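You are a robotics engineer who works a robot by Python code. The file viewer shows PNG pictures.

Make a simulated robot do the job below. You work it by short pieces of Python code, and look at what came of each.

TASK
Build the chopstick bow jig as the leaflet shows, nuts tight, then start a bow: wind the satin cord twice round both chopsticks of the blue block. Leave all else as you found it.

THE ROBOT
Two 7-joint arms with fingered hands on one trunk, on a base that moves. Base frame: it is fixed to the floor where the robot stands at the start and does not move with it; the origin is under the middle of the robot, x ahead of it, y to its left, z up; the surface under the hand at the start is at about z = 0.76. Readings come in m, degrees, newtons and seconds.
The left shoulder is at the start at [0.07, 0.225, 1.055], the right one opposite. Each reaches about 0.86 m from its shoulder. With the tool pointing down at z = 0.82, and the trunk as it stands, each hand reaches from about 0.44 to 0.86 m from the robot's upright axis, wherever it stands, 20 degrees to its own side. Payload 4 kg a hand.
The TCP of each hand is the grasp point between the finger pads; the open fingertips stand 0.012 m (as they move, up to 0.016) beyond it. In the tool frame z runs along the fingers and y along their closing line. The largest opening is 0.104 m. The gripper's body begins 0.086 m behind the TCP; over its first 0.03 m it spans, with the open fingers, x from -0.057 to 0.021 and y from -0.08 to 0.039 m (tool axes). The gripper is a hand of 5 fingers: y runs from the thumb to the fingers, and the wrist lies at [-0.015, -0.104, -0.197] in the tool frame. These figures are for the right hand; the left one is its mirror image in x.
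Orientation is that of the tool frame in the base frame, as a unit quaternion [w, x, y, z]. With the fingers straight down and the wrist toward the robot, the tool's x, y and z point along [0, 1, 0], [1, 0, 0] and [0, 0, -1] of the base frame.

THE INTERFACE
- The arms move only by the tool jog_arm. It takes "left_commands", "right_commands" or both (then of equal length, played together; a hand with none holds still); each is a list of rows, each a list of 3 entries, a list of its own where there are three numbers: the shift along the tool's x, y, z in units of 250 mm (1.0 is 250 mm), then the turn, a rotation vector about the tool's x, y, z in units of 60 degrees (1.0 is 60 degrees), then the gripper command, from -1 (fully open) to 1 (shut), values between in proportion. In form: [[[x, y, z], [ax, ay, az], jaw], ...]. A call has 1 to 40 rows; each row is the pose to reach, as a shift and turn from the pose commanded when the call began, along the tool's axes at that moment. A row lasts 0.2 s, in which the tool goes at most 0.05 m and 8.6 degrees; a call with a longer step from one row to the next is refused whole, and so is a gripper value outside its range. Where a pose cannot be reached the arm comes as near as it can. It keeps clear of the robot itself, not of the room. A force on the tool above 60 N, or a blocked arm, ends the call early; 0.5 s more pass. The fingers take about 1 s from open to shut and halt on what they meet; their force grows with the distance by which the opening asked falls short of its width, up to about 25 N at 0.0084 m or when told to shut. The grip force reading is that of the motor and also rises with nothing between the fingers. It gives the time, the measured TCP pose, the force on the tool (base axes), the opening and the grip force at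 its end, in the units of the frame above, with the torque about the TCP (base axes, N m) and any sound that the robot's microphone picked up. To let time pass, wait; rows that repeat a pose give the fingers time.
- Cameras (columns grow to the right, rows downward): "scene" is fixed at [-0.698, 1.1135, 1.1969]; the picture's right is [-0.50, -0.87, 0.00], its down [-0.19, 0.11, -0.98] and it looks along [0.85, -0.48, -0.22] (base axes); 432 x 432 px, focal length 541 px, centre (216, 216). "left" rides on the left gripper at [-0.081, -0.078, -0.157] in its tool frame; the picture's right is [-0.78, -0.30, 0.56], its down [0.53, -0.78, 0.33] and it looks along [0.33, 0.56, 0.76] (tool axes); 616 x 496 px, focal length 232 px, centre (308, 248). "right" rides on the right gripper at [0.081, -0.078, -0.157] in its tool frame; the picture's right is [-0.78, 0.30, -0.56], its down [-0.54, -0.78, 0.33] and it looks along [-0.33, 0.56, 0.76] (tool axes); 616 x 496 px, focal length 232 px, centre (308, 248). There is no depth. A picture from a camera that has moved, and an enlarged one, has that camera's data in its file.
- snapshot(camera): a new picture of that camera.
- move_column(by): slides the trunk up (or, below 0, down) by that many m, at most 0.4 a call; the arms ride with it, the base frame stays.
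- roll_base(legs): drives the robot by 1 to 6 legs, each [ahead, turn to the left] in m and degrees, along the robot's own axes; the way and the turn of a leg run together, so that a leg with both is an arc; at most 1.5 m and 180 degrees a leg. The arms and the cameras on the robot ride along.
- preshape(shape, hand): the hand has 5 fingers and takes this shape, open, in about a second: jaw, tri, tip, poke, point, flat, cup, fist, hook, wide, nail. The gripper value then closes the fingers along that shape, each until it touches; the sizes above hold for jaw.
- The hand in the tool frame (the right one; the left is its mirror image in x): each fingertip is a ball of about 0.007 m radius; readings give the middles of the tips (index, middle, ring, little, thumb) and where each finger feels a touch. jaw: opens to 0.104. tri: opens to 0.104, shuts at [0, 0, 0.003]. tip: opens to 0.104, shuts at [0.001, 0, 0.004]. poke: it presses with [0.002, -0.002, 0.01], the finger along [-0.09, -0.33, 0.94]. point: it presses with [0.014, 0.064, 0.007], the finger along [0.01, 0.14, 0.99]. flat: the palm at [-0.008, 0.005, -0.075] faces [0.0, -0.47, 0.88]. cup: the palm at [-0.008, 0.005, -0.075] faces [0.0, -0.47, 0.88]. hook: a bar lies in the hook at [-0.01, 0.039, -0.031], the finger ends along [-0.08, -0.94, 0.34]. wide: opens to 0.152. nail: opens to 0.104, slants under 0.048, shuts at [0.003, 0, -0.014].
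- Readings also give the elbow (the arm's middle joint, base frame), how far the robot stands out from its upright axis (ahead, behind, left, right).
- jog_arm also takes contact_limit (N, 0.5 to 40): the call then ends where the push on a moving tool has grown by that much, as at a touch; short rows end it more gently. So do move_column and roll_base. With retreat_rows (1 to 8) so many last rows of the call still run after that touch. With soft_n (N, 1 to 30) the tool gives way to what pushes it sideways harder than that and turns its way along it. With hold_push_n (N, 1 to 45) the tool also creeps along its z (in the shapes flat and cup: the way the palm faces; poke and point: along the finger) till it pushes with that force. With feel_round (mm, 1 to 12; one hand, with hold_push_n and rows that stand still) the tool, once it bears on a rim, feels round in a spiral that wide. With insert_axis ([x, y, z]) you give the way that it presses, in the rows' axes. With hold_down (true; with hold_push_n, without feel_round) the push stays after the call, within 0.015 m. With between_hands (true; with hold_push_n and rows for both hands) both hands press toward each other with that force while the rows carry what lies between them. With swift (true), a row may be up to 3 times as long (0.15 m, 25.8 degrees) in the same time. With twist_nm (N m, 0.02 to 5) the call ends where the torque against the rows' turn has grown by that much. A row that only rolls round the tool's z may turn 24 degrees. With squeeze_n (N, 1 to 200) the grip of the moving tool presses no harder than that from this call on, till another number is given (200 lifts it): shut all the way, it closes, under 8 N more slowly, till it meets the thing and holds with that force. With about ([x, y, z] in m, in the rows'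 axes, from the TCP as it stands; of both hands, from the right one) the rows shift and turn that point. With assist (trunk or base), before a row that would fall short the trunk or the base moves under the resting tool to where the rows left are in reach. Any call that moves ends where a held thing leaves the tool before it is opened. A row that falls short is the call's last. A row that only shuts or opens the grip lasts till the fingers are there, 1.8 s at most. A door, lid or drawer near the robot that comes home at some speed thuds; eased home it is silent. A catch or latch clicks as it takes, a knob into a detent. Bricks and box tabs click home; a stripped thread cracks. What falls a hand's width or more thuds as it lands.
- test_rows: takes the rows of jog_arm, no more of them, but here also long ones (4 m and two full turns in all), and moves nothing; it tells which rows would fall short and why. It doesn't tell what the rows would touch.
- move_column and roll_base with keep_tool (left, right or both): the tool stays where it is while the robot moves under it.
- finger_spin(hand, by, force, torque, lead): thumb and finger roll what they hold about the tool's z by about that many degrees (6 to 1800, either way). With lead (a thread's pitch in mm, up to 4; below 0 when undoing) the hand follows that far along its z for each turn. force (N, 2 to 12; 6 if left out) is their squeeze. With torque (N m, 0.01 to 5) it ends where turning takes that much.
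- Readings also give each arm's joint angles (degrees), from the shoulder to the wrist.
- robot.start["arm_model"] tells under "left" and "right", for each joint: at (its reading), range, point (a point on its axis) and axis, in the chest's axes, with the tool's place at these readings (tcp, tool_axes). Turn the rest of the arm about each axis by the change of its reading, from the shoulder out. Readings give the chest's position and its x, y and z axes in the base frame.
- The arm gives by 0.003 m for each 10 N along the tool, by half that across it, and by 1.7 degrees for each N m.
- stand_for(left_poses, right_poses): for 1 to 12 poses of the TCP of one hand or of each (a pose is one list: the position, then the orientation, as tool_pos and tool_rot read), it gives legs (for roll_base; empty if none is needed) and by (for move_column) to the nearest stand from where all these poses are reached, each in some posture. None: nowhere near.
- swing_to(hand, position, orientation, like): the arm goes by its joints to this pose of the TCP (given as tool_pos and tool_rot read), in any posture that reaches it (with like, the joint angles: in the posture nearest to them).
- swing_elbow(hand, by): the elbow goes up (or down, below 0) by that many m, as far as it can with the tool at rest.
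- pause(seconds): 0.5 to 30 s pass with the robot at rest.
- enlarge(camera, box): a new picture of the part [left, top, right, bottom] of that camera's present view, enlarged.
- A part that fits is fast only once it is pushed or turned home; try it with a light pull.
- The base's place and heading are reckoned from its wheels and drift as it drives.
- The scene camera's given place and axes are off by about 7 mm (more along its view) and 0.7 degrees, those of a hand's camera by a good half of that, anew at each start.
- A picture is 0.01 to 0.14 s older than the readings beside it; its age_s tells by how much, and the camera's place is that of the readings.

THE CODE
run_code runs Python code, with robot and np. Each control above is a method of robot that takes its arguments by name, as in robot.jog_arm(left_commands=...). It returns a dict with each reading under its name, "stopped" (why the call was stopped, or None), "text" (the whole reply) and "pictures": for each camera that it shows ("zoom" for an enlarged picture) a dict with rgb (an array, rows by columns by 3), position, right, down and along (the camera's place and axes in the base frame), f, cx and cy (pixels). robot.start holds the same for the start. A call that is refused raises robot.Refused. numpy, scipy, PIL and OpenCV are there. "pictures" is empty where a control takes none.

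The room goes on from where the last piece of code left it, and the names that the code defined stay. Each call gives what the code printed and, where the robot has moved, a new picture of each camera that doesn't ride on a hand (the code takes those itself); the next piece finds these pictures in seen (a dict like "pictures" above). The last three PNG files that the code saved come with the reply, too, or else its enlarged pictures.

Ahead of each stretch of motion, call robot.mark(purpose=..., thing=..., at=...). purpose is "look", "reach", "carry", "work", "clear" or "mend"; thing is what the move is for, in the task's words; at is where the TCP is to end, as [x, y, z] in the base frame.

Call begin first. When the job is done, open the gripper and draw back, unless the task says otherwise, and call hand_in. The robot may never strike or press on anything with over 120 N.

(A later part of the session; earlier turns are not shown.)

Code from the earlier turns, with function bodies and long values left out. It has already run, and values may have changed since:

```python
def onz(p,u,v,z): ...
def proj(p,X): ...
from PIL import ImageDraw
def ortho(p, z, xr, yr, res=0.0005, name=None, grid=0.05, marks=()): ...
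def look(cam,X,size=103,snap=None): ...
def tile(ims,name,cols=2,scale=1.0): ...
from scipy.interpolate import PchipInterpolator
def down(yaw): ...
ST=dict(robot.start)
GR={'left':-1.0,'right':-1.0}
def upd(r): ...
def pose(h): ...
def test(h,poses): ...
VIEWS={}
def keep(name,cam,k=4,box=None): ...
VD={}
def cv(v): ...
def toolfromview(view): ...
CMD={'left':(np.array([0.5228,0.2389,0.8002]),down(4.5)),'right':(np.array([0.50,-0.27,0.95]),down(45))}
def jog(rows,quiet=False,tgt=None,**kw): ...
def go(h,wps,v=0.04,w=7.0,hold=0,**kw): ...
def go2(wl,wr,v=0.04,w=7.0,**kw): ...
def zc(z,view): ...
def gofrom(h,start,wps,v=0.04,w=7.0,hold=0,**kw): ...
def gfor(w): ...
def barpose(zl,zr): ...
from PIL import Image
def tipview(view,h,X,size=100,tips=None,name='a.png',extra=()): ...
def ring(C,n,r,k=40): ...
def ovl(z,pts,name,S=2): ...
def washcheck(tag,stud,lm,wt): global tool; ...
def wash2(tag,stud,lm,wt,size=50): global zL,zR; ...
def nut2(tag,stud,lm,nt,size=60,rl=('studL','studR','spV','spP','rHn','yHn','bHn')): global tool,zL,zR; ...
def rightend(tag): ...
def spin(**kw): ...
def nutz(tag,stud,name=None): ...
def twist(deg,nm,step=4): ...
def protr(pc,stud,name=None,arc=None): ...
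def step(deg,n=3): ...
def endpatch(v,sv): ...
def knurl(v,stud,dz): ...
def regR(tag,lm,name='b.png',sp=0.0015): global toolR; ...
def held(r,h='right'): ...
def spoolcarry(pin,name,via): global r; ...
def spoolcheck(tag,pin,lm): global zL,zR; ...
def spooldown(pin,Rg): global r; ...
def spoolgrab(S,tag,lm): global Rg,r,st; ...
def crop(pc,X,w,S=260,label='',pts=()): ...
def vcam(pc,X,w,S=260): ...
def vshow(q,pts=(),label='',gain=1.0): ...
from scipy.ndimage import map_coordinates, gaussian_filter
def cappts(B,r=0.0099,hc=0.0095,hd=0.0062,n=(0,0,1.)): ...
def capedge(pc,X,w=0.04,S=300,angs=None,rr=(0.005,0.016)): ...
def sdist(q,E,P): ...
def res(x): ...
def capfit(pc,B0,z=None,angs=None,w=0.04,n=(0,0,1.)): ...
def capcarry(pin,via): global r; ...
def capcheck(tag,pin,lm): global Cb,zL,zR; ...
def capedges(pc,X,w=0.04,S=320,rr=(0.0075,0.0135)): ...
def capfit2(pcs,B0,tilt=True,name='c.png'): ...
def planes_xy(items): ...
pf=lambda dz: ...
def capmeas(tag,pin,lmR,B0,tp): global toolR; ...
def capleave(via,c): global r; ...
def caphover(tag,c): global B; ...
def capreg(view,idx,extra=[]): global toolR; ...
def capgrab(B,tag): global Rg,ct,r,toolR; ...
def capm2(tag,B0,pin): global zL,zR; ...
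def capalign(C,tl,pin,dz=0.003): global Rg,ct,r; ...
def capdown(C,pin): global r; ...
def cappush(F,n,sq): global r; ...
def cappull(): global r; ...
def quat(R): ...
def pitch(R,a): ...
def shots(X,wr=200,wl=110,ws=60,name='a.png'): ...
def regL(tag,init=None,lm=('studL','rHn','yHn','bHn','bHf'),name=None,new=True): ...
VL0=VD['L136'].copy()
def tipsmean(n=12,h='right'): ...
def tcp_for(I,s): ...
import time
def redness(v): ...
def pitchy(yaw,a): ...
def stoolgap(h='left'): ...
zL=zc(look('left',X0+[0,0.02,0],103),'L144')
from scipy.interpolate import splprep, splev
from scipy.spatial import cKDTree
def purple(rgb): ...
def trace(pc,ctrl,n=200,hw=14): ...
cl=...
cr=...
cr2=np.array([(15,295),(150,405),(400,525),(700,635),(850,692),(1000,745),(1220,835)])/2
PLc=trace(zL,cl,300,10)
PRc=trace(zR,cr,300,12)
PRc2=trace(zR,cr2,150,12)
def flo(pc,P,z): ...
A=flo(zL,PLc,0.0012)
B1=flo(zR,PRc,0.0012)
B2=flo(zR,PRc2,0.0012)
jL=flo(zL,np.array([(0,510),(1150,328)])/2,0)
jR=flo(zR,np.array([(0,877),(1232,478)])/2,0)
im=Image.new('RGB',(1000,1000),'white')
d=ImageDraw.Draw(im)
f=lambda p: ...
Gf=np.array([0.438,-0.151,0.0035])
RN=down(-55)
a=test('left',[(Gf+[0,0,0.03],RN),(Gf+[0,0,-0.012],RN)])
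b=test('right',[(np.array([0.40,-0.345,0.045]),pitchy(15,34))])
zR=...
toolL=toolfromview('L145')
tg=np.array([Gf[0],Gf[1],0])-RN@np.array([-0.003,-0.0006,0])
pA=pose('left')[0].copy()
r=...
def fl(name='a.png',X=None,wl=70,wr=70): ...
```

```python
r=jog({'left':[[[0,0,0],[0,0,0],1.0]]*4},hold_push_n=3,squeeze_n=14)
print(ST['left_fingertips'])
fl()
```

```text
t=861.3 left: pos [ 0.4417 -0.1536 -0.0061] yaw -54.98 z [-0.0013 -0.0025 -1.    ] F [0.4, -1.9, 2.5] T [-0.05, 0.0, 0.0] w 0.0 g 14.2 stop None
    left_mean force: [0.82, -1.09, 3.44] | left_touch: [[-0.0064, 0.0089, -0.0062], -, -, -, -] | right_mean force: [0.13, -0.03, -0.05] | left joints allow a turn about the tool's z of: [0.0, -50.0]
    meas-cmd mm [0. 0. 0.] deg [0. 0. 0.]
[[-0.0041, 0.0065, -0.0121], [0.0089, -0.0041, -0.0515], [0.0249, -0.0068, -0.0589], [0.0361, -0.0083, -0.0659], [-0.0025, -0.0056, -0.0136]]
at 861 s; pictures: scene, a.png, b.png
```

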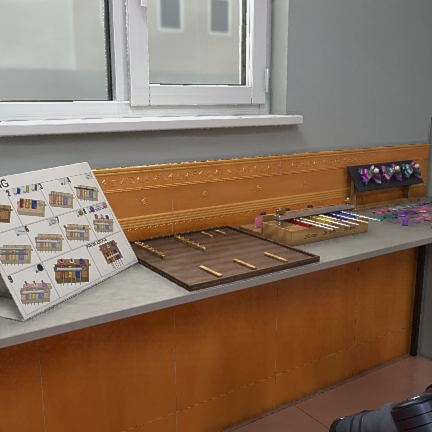

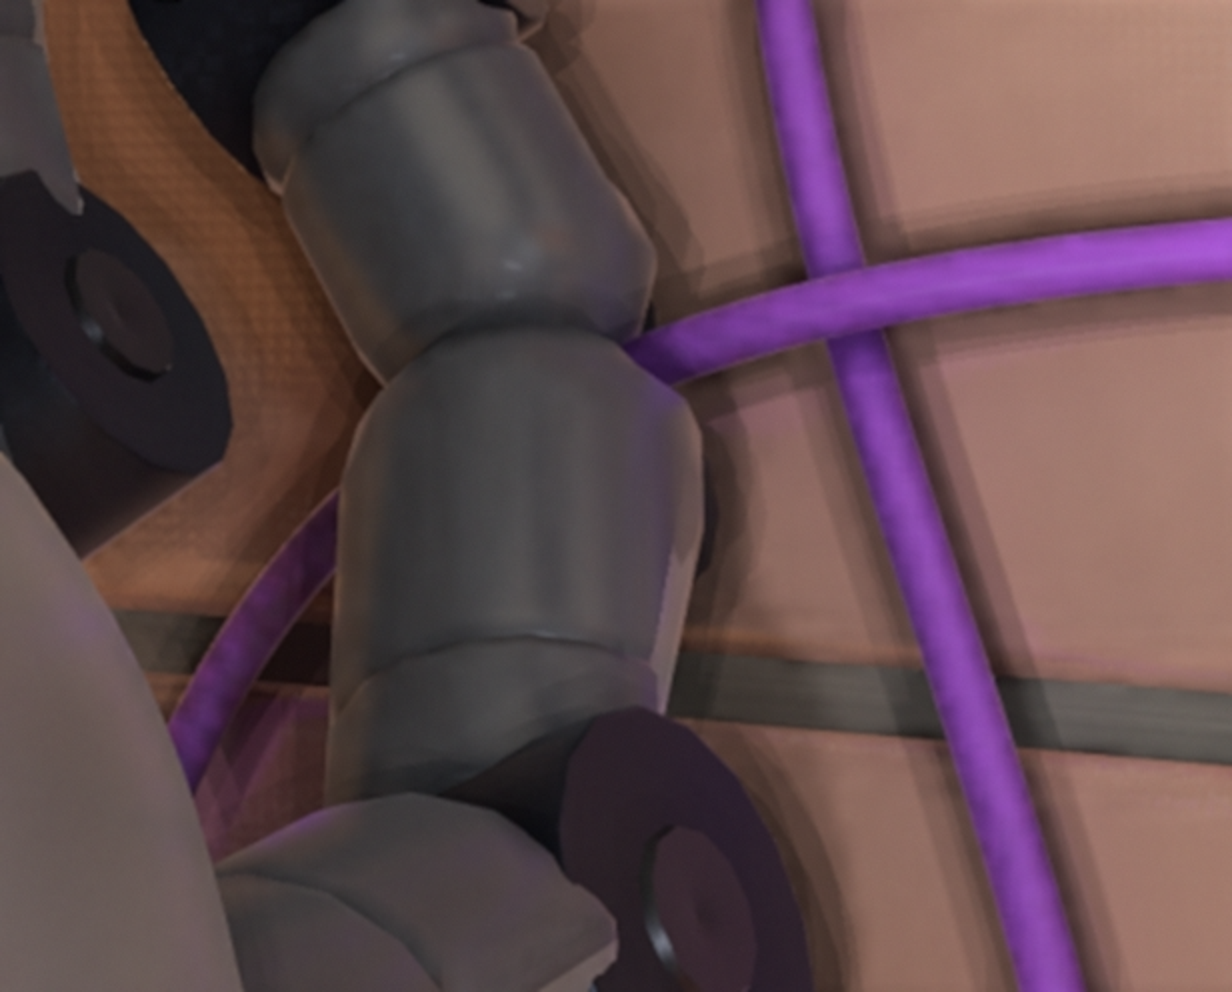

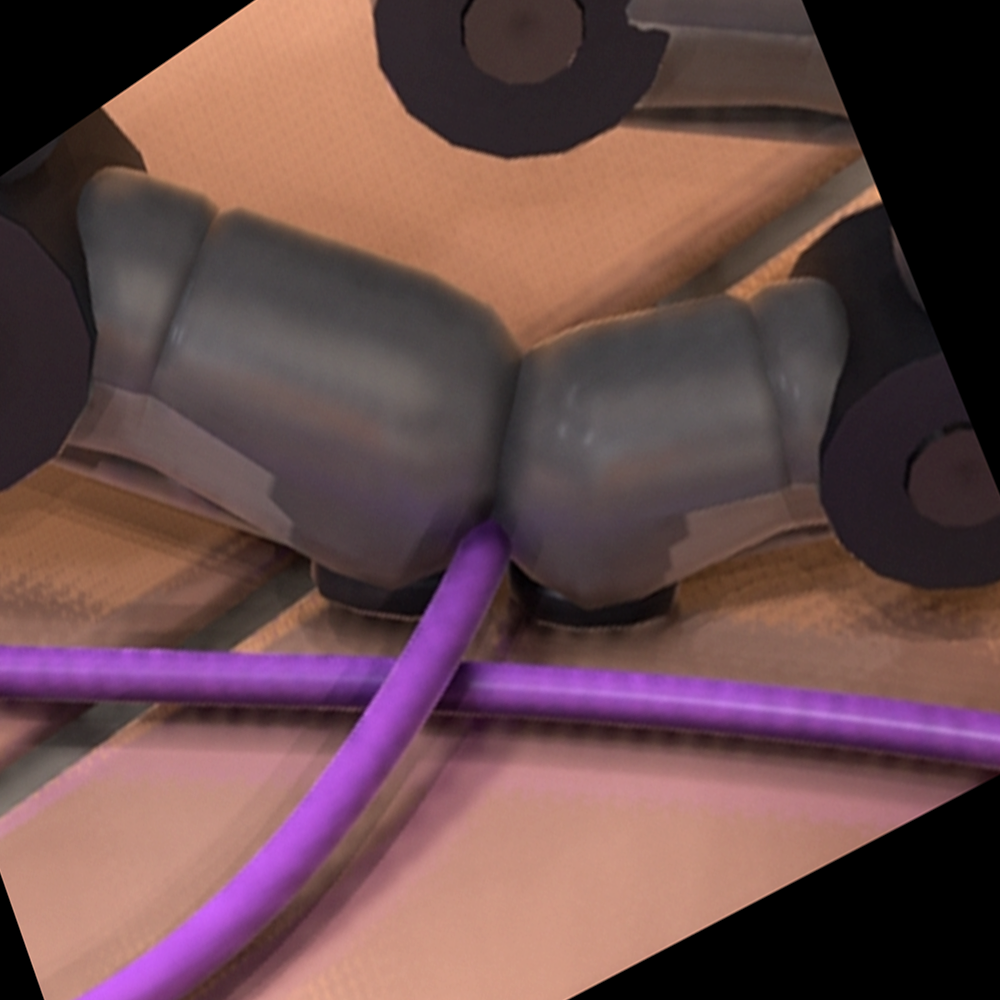

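```python
p=pose('left')[0]; CMD['left']=(p-[0,0,0.003],pose('left')[1])
r=go('left',[(p+[0,0,0.008],None,None,0.005),(p+[0,0,0.04],None,None,0.008)])
X=Gf+[0,0,0.04]
fl(X=X,wl=140,wr=70)
b=look('right',X-[0,0,0.02],260); Image.fromarray(b['rgb']).resize((1232,992),Image.BICUBIC).save('c.png')
```

```text
t=863.3 left: pos [ 0.4413 -0.1519  0.0355] yaw -54.98 z [-0.0013 -0.0025 -1.    ] F [-0.2, 0.4, 0.6] T [0.06, 0.07, 0.03] w 0.0 g 13.9 stop None
    left joints allow a turn about the tool's z of: [10.0, -60.0]
    meas-cmd mm [-0.4  1.7  1.6] deg [0. 0. 0.]
at 863 s; pictures: scene, a.png, b.png, c.png
```

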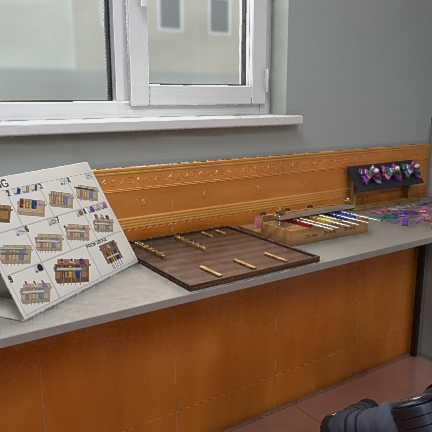

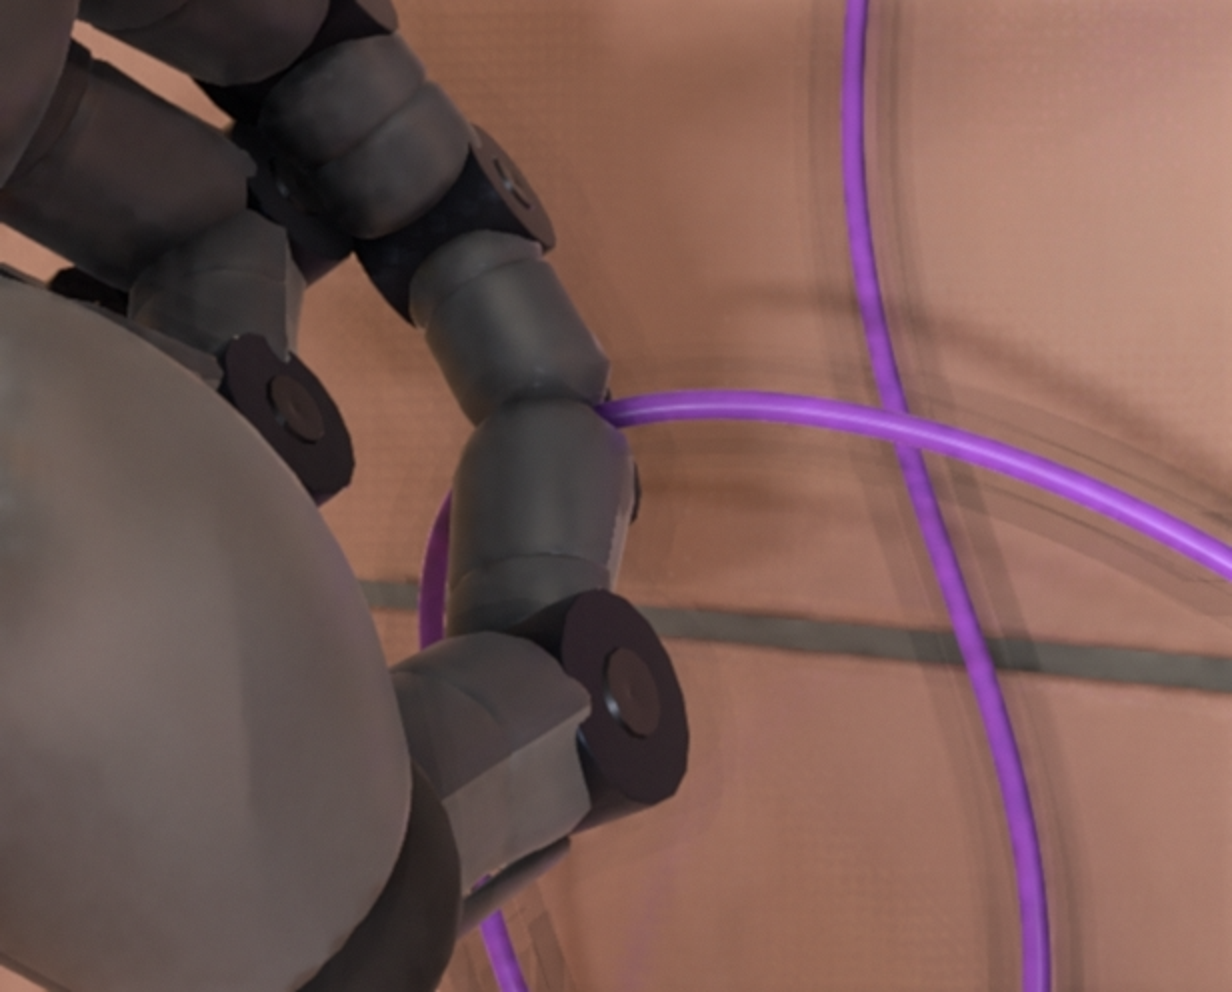

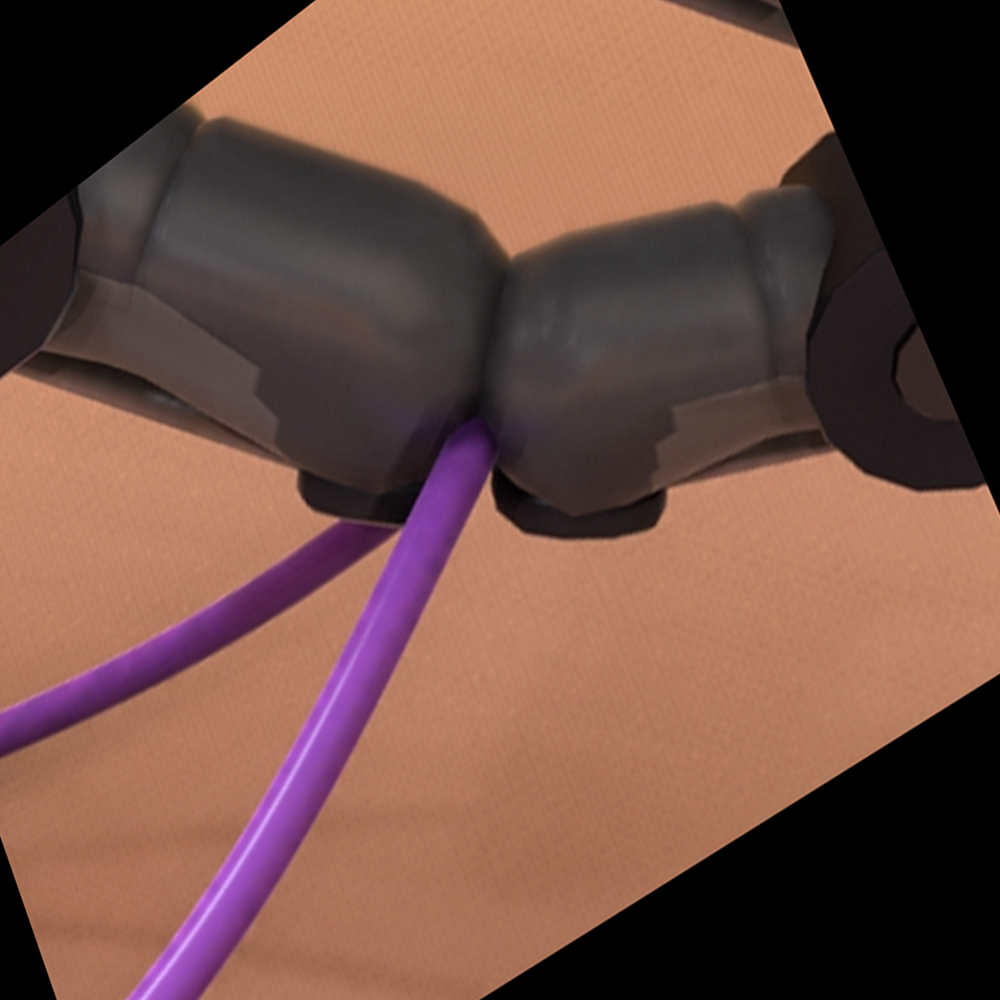

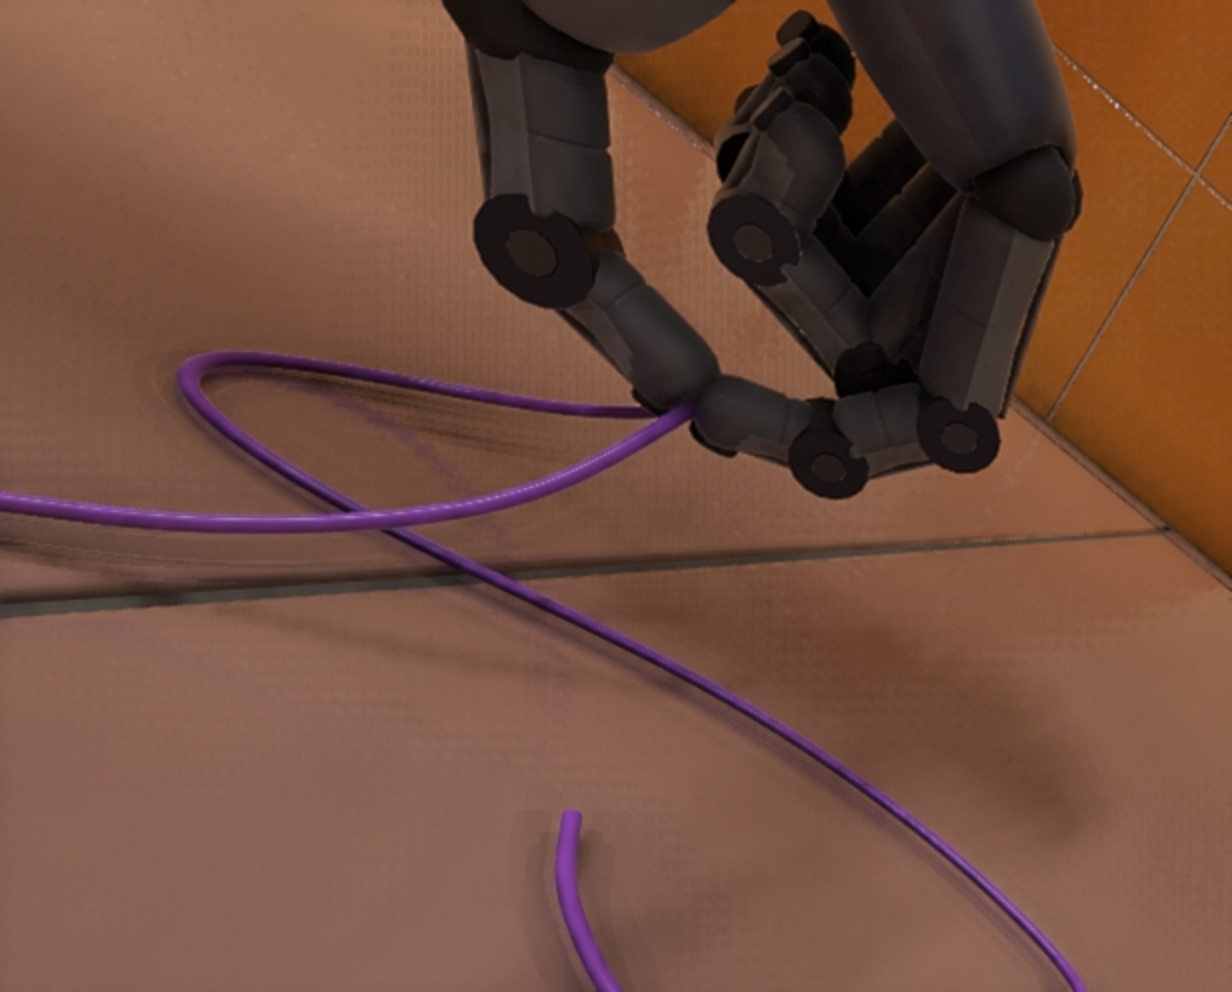

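```python
keep('R146','right'); VD['R146']=VD['R139'].copy(); keep('L146','left'); VD['L146']=VL0.copy()
ortho(cv('L146'),0.0012,(0.24,0.52),(-0.32,0.02),0.0004,'a.png',grid=0.02)
ortho(cv('R146'),0.0012,(0.24,0.52),(-0.32,0.02),0.0004,'b.png',grid=0.02)
print(cv('L146')['position'],cv('R146')['position'])
import shutil,os
try:
    import numba; print('numba',numba.__version__)
except Exception as e: print(e)
print(os.cpu_count())
```

```text
[ 0.3293 -0.1312  0.1947] [ 0.2298 -0.2992  0.1334]
No module named 'numba'
2
at 863 s; pictures: a.png, b.png
```

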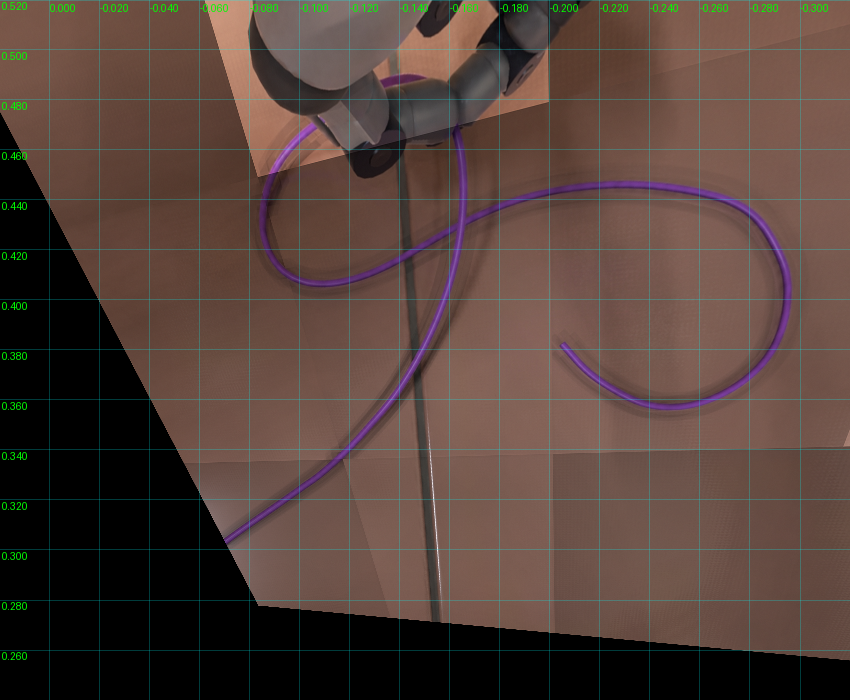

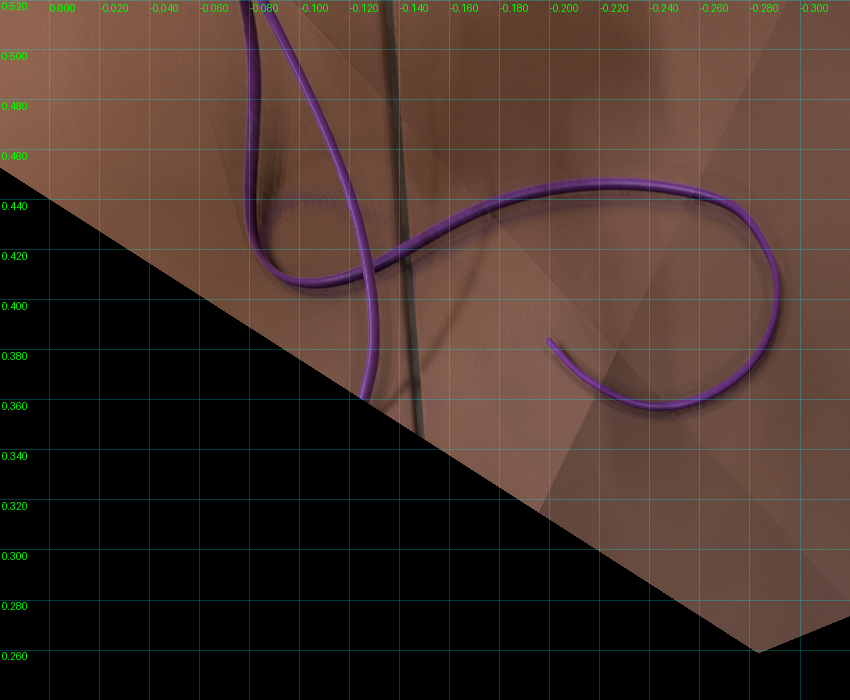

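```python
from scipy.linalg.lapack import dgtsv
STV=np.array([0.029,-0.007,-0.053,-0.103]); STZ=0.063; STR=0.0024; UT=-0.171; CR=0.00115
BOX=[(np.array([-0.2346,-1,-0.025]),np.array([0.22,1,0.0])),(np.array([-0.075,-0.165,-0.02]),np.array([0.06,0.165,0.0495])),(np.array([-0.075,-0.110,0.04]),np.array([0.06,-0.046,0.060])),(np.array([-0.075,-0.014,0.04]),np.array([0.06,0.036,0.060])),(np.array([-0.013,-0.175,0.066]),np.array([0.013,0.175,0.0815]))]
BLO=np.array([b[0] for b in BOX])[:,None]; BHI=np.array([b[1] for b in BOX])[:,None]
class Rod:
    def __init__(s,X,lg=0.038,mut=0.3,mus=0.25,ds=0.01):
        s.X=X.copy(); s.V=np.zeros_like(X); s.N=len(X); s.ds=ds; s.kb=9.81*lg**3/ds**4; s.mut=mut; s.mus=mus
        s.dt=min(0.001,0.4/np.sqrt(s.kb)*0.9); s.kc=0.25/s.dt**2
        s.fb=np.zeros((len(BOX),s.N,3)); s.fs=np.zeros((len(STV),s.N-1,3)); s.T=0
    def copy(s):
        import copy; return copy.deepcopy(s)
    def step(s,fix):
        X,V,dt=s.X,s.V,s.dt; A=np.zeros_like(X); A[:,2]=-9.81; A-=3.0*V
        K=s.kb*((X[:-2]-2*X[1:-1]+X[2:])+0.0004*(V[:-2]-2*V[1:-1]+V[2:])); A[:-2]-=K; A[1:-1]+=2*K; A[2:]-=K
        # boxes (surfaces grown by the radius; a 3 mm skin lets nodes sink)
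        D=X-np.clip(X,BLO+0.003,BHI-0.003); d=np.sqrt((D*D).sum(-1))+1e-9; n=D/d[...,None]; pen=np.maximum(0.003+CR-d,0)
        vn=(V*n).sum(-1); fn=np.maximum(s.kc*pen-(pen>0)*200*vn,0)*(d>1e-6)
        f=s.fb-0.5*s.kc*dt*V; f-=(f*n).sum(-1)[...,None]*n; m=np.sqrt((f*f).sum(-1))+1e-12; f*=np.minimum(1,s.mut*fn/m)[...,None]; s.fb=f
        A+=(fn[...,None]*n+f).sum(0)
        # sticks
        E=X[1:]-X[:-1]; P=X[None,:-1]-np.stack([0*STV+UT,STV,0*STV+STZ],1)[:,None]
        t=np.clip(-(P[...,1]*E[:,1]+P[...,2]*E[:,2])/(E[:,1]**2+E[:,2]**2+1e-12),0,1)
        t2=np.clip(-(P*E).sum(-1)/s.ds**2,0,1); t=np.where(P[...,0]+t*E[:,0]<0,t2,t)
        D=P+t[...,None]*E; D[...,0]=np.minimum(D[...,0],0); d=np.sqrt((D*D).sum(-1))+1e-9; n=D/d[...,None]; pen=np.maximum(STR+CR-d,0)
        Vc=V[:-1]+t[...,None]*(V[1:]-V[:-1]); fn=np.maximum(s.kc*pen-(pen>0)*200*(Vc*n).sum(-1),0)
        f=s.fs-0.5*s.kc*dt*Vc; f-=(f*n).sum(-1)[...,None]*n; m=np.sqrt((f*f).sum(-1))+1e-12; f*=np.minimum(1,s.mus*fn/m)[...,None]; s.fs=f
        F=fn[...,None]*n+f; A[:-1]+=(F*(1-t)[...,None]).sum(0); A[1:]+=(F*t[...,None]).sum(0)
        Y=X+dt*(V+dt*A); w=np.ones(s.N)
        for i,p in fix.items(): Y[i]=p; w[i]=1e-6
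        T0=E/s.ds; lam=0
        for it in range(2):
            E2=Y[1:]-Y[:-1]; L=np.sqrt((E2*E2).sum(1)); T1=E2/L[:,None]
            dg=(w[:-1]+w[1:])*(T1*T0).sum(1)+1e-4; up=-w[1:-1]*(T1[:-1]*T0[1:]).sum(1); lo=-w[1:-1]*(T1[1:]*T0[:-1]).sum(1)
            l=dgtsv(lo,dg,up,L-s.ds)[3]; G=l[:,None]*T0; Y[:-1]+=w[:-1,None]*G; Y[1:]-=w[1:,None]*G; lam=lam+l
        s.V=(Y-X)/dt; s.X=Y; s.T=lam/dt**2*s.ds/9.81
def wind(X,v0):
    a=np.unwrap(np.arctan2(X[:,2]-STZ,X[:,1]-v0)); return (a[-1]-a[0])/2/np.pi
def crossings(X,v0):
    out=[]
    for i in np.nonzero((X[:-1,1]-v0)*(X[1:,1]-v0)<0)[0]:
        t=(v0-X[i,1])/(X[i+1,1]-X[i,1]); p=X[i]+t*(X[i+1]-X[i]); out.append((('T' if p[2]>STZ else 'b') if p[0]>UT else 'x')+'%d/%d'%(p[0]*1000,p[2]*1000))
    return ' '.join(out)
def drawrod(X,label='',S=700,hand=None):
    im=Image.new('RGB',(300,400),'white'); d=ImageDraw.Draw(im); d.text((2,2),label,fill='black')
    f=lambda p:(110-p[1]*S*0.8-10,210-p[2]*S*0.8); g=lambda p:(110-p[1]*S*0.8-10,270-p[0]*S*0.7)
    d.line([0,210,300,210],fill='gray'); d.line([0,g([-0.2346,0])[1],300,g([-0.2346,0])[1]],fill='gray'); d.line([*g([-0.075,0.165]),*g([-0.075,-0.165])],fill='brown')
    for v,c in zip(STV,['orange','orange','blue','blue']):
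        u_,v_=f([0,v,STZ]); d.ellipse([u_-2,v_-2,u_+2,v_+2],fill=c); d.line([*g([UT,v]),*g([-0.03,v])],fill=c,width=2)
    d.line([f(p) for p in X],fill='purple',width=1); d.line([g(p) for p in X],fill='purple',width=1)
    if hand is not None:
        for q in (f(hand),g(hand)): d.ellipse([q[0]-3,q[1]-3,q[0]+3,q[1]+3],outline='red')
    return im
def runpath(rod,ig,wps,speed=0.15,frames=None,dirn=None,settle=0.3):
    # wps: (pos, dir or None, label); node ig is held, node ig+1 gives the direction
    p0=rod.X[ig].copy(); d0=(rod.X[ig+1]-rod.X[ig])/rod.ds; P=[p0];Dn=[d0];c=[0.]
    for w in wps:
        P.append(np.array(w[0],float)); dd=Dn[-1] if w[1] is None else np.array(w[1],float)/np.linalg.norm(w[1]); Dn.append(dd)
        c.append(c[-1]+max(np.linalg.norm(P[-1]-P[-2])/speed,np.arccos(np.clip(Dn[-1]@Dn[-2],-1,1))/0.65,0.05))
    ts=np.arange(0,c[-1]+settle,rod.dt); tc=np.minimum(ts,c[-1]); PP=PchipInterpolator(c,np.array(P))(tc); DD=PchipInterpolator(c,np.array(Dn))(tc); DD/=np.linalg.norm(DD,axis=1)[:,None]
    k=1; Tm=0
    for i,t in enumerate(ts):
        rod.step({ig:PP[i],ig+1:PP[i]+rod.ds*DD[i]}); Tm=max(Tm,rod.T[ig+1]) if t>0.1 else Tm
        if k<len(c) and t>=c[k]:
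            if frames is not None and len(wps[k-1])>2: frames.append(drawrod(rod.X,wps[k-1][2]+' T%.1f\n'%rod.T[ig+2]+crossings(rod.X,-0.078),hand=PP[i]))
            k+=1
    return rod
def free(rod,T=1.5):
    for i in range(int(T/rod.dt)): rod.step({})
    return rod
t0=time.time()
for lg in (0.03,0.04):
    X=np.stack([np.full(72,-0.15),0.3+np.arange(72)*0.01-0.1,np.full(72,CR)],1); X[:,1]+=0.1
    rod=Rod(X,lg=lg); runpath(rod,23,[((-0.15,X[23,1],0.045),None)],speed=0.04,settle=1.0)
    print(lg,np.round(rod.X[8:24,2]*1000,1),time.time()-t0)
# measured arch by stereo
def centre(pc,Z):
    return None
pl=cv('L146'); pr=cv('R146')
ctrlL=[proj(pl,np.array([x,y,0.0012])) for x,y in [(0.462,-0.164),(0.445,-0.166),(0.42,-0.163),(0.40,-0.157),(0.38,-0.149),(0.36,-0.136),(0.34,-0.119),(0.32,-0.094)]]
ctrlR=[proj(pr,np.array([x,y,0.0012])) for x,y in [(0.62,-0.035),(0.56,-0.068),(0.515,-0.089),(0.48,-0.106),(0.44,-0.122),(0.40,-0.129),(0.38,-0.129),(0.364,-0.126)]]
PL_=trace(pl,ctrlL,60,18); PR_=trace(pr,ctrlR[1:],300,25); tr=cKDTree(PR_); arch=[]
for u,v in PL_[::4]:
    zs=np.arange(0,0.05,0.0002); Q=np.array([onz(pl,u,v,z_) for z_ in zs]); dd=tr.query(proj(pr,Q))[0]; i=dd.argmin(); arch.append(np.r_[Q[i],dd[i]])
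arch=np.array(arch); s_=np.r_[0,np.cumsum(np.linalg.norm(np.diff(np.vstack([[0.4385,-0.1535,0.045],arch[:,:3]]),axis=0),axis=1))][1:]
print(np.round(np.c_[s_*1000,arch[:,:3]*1000,arch[:,3]],1))
```

```text
0.03 [ 1.1  1.1  1.1  1.1  1.1  1.1  1.7  3.4  6.3 10.5 15.7 21.8 28.3 34.9 40.8 45. ] 1.4359617233276367
0.04 [ 1.1  1.1  1.1  1.1  1.4  2.3  4.1  6.9 10.7 15.2 20.5 26.1 31.9 37.4 42.  45. ] 2.627163887023926
[[   9.8  429.5 -155.7   48.4    0.7]
 [  22.3  418.4 -157.8   43.2    0.3]
 [  34.3  409.4 -157.4   35.2    0.3]
 [  46.4  399.3 -156.5   28.6    0.7]
 [  58.6  390.1 -153.7   21.2    1.6]
 [  69.9  380.3 -149.5   17.4    0.7]
 [  80.8  371.5 -144.7   13.2    1.1]
 [  91.1  363.2 -139.4   10.     0.6]
 [ 101.   355.9 -133.5    6.8   20. ]
 [ 111.2  349.4 -127.3    2.   122.7]
 [ 120.2  343.  -121.3    0.   230.4]
 [ 128.6  337.1 -115.3    0.   342.1]
 [ 136.5  331.8 -109.4    0.   456.5]
 [ 144.   327.3 -103.5    0.   572.2]
 [ 151.1  323.2  -97.9    1.2  689.4]]
at 863 s; pictures: none, as the robot has not moved
```

```python
robot.mark(purpose='mend',thing='satin cord',at=[0.441,-0.152,0.335])
r=upd(robot.move_column(by=0.30)); print(r['stopped'],ST['chest position'],stoolgap())
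CMD['left']=pose('left'); CMD['right']=pose('right'); print(CMD['left'][0],CMD['right'][0],ST['left_elbow'],ST['right_elbow'])
keep('R147','right'); VD['R147']=VD['R139'].copy(); keep('L147','left'); VD['L147']=VL0.copy()
Image.fromarray(VIEWS['L147']['rgb']).resize((1232,992)).save('a.png'); Image.fromarray(VIEWS['R147']['rgb']).resize((1232,992)).save('b.png')
X=CMD['left'][0]+CMD['left'][1]@np.array([-0.003,0,-0.0105])
b=zc(look('right',X,70),'R147'); vshow(vcam(b,X,0.05,800),gain=1.3).save('c.png')
```

```text
None [-0.0884, -0.0014, 0.8188] 0.259
[ 0.4421 -0.1526  0.3346] [ 0.402  -0.3447  0.344 ] [0.2507, 0.1975, 0.636] [0.0517, -0.5216, 0.6876]
at 875 s; pictures: scene, a.png, b.png, c.png
```

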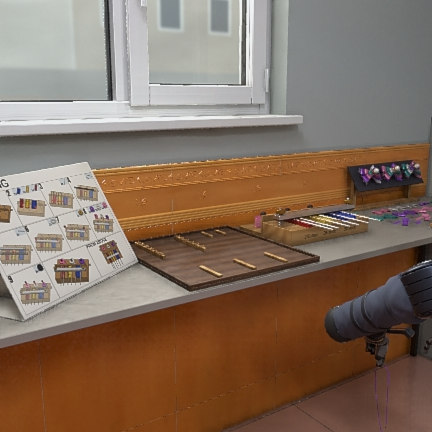

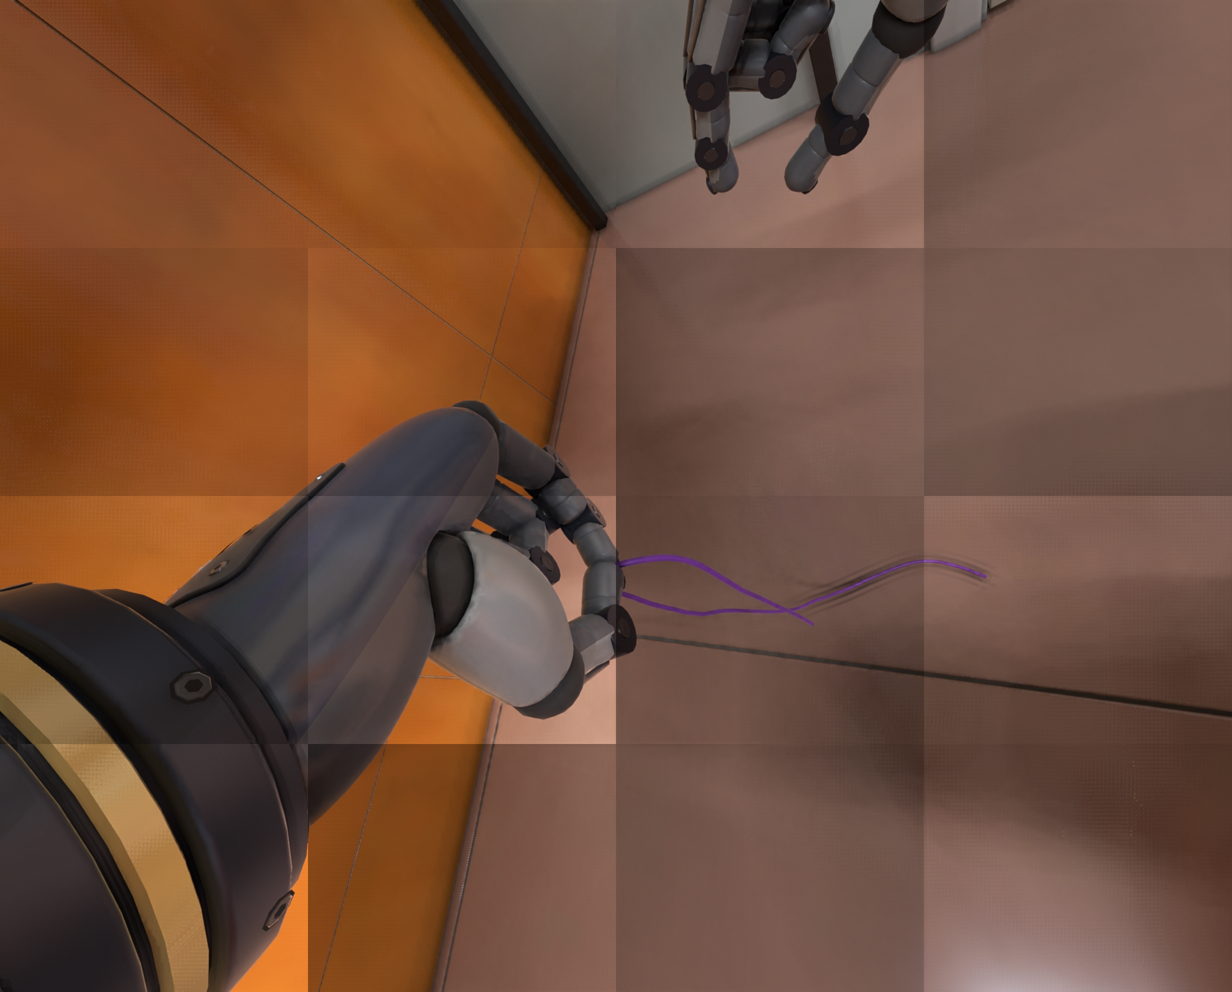

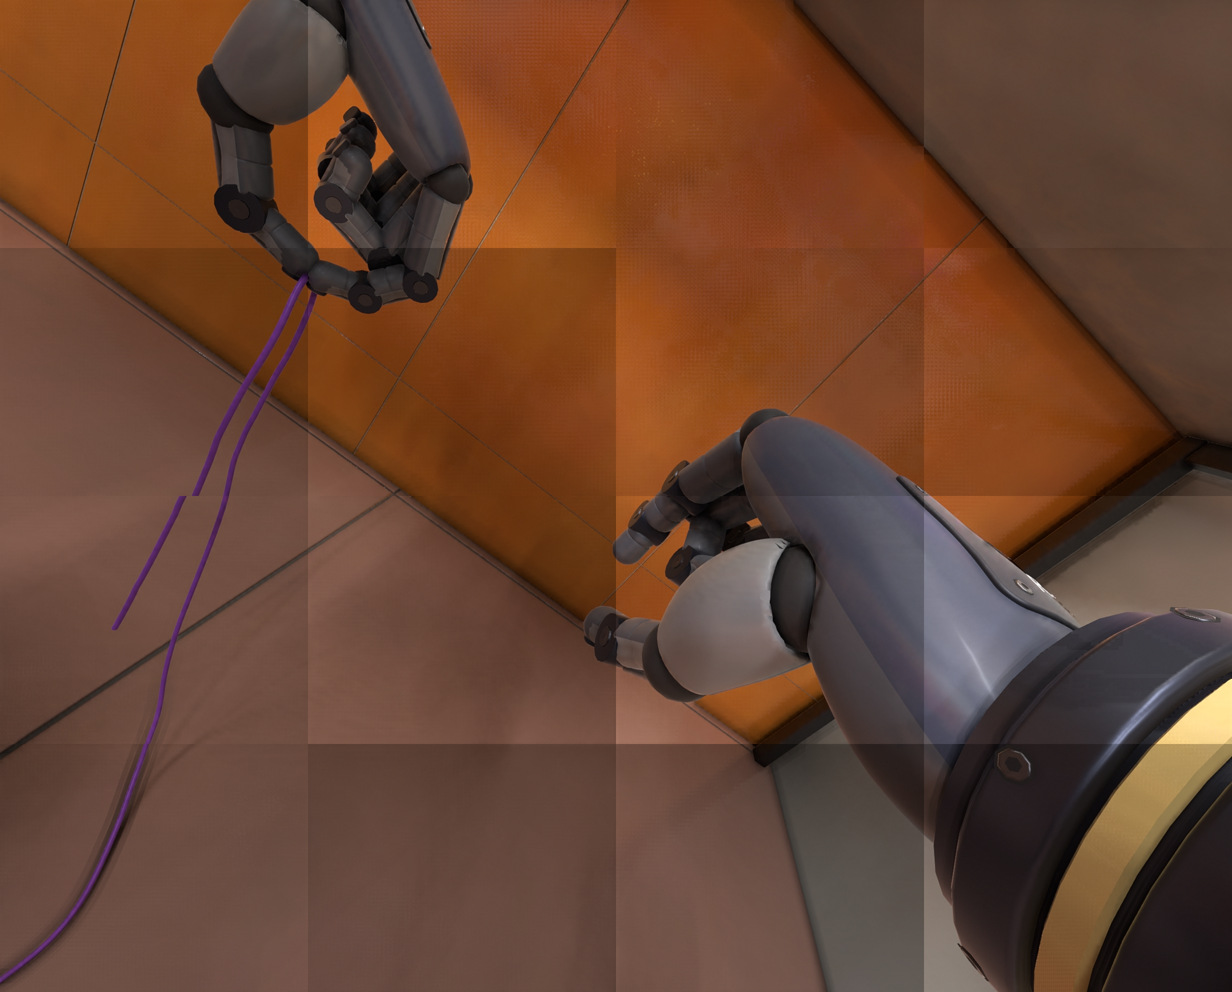

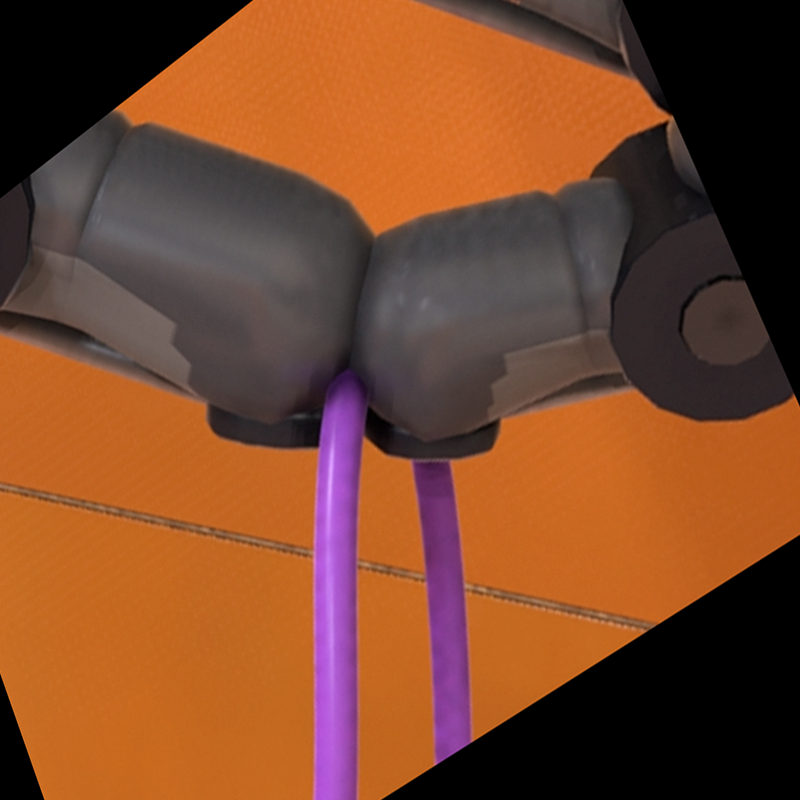

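```python
X=CMD['left'][0]+CMD['left'][1]@np.array([-0.003,0,-0.0105])
z=look('scene',X-[0,0,0.09],96); q=vcam(z,X-[0,0,0.1],0.3,900); vshow(q,gain=1.3).save('a.png'); print(q['right'],q['along'])
b=zc(look('right',X-[0,0,0.12],420),'R147'); vshow(vcam(b,X-[0,0,0.13],0.36,900),gain=1.3).save('b.png')
for lg in (0.03,0.035,0.04,0.045):
    s_=(np.arange(72)-23)*0.01; Xr=np.stack([np.full(72,-0.5),np.sign(s_)*np.minimum(abs(s_),0.02),0.5-np.maximum(abs(s_)-0.02,0)],1)
    rod=Rod(Xr,lg=lg)
    for i in range(2500): rod.step({23:Xr[23]})
    print(lg,np.round((rod.X[[3,13,18,28,33,43,60],1])*1000,1))
```

```text
[-0.7443 -0.6679  0.    ] [ 0.583  -0.6497 -0.4878]
0.03 [ 8.5  9.5  9.2 -4.  -3.8 -3.5 -3.5]
0.035 [-19.6 -19.3 -18.7   9.1   9.2   9.2   9.4]
0.04 [-26.5 -26.4 -24.4  11.7  12.   12.3  12.4]
0.045 [-33.4 -33.1 -29.1  14.5  15.   15.1  15.2]
at 875 s; pictures: a.png, b.png
```

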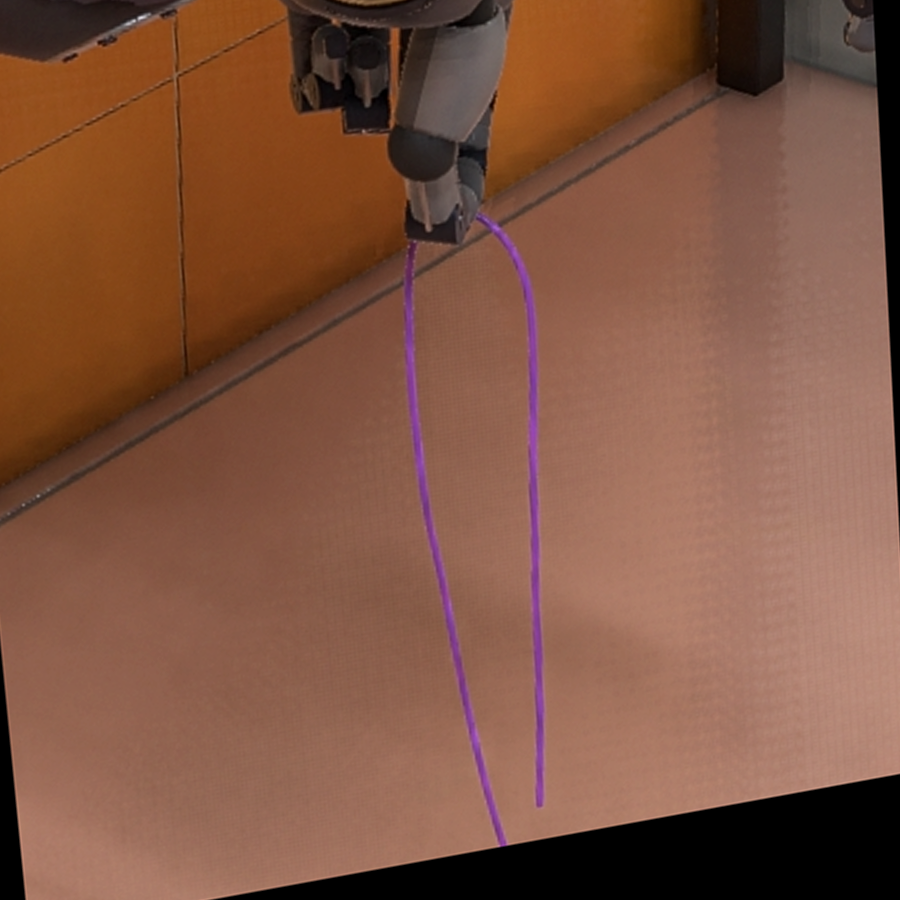

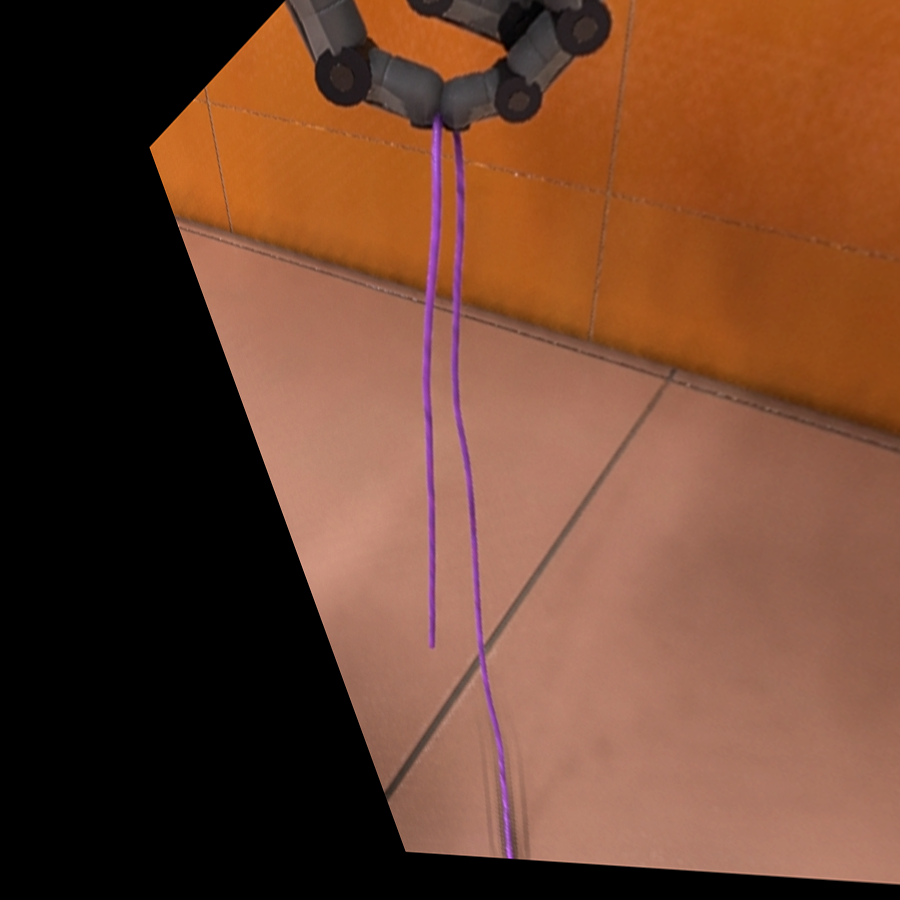

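```python
def initrod(lg=0.038,mut=0.35,mus=0.25,ut=-0.15):
    # end held high at left, the rest laid along the table
    N=72; s_=np.arange(N)*0.01; X=np.zeros((N,3)); X[:,0]=ut-0.04; X[:,1]=0.16+np.maximum(s_-0.25,0); X[:,2]=CR+np.maximum(0.25-s_,0)
    rod=Rod(X,lg=lg,mut=mut,mus=mus); runpath(rod,2,[((ut-0.04,0.16,0.22),(1,0,0))],settle=0.5); return rod
UF=-0.188; GV=-0.03
def P_(u,v,z,l=None): return ((u,v,z),(1,0,0))+((l,) if l else ())
def lap(pull,tag,ui=-0.10):
    # rise in front of the gap, go in, pull up and over, down at the right, out and under
    h=STZ+pull
    return [P_(UF,GV,0.085,tag+'gap'),P_(-0.15,GV,0.11),P_(ui,GV-0.01,h,tag+'up'),P_(ui,-0.078-0.7*(pull-0.03),STZ+0.7*pull,tag+'over'),P_(ui-0.01,-0.103-(pull-0.07),STZ+0.025,tag+'right')]
def under(tag):
    return [P_(-0.16,-0.2,0.045,tag+'low'),P_(UF,-0.125,0.036,tag+'B'),P_(UF,GV-0.008,0.036,tag+'A')]
def trial(pulls=(0.24,0.24,0.22),name='a.png',**kw):
    fr=[]; rod=initrod(**kw)
    w=[P_(UF,0.08,0.10),P_(UF,0.03,0.036),P_(UF,GV,0.036,'0')]+lap(pulls[0],'1')+under('1')+lap(pulls[1],'2')+under('2')+lap(pulls[2],'3')+[P_(-0.15,-0.24,0.012,'end')]
    runpath(rod,2,w,frames=fr); free(rod,1.5)
    lab='free %.2f %.2f %.2f y%.2f\n'%(wind(rod.X,-0.053),wind(rod.X,-0.078),wind(rod.X,-0.103),wind(rod.X,-0.007))+crossings(rod.X,-0.078); print(kw,lab)
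    fr.append(drawrod(rod.X,lab))
    if name: tile(fr,name,5)
    return rod
t0=time.time(); rod=trial(); print(time.time()-t0)
```

```text
{} free -0.57 -0.58 -0.58 y0.43
T-68/70
16.791341066360474
at 875 s; pictures: a.png
```

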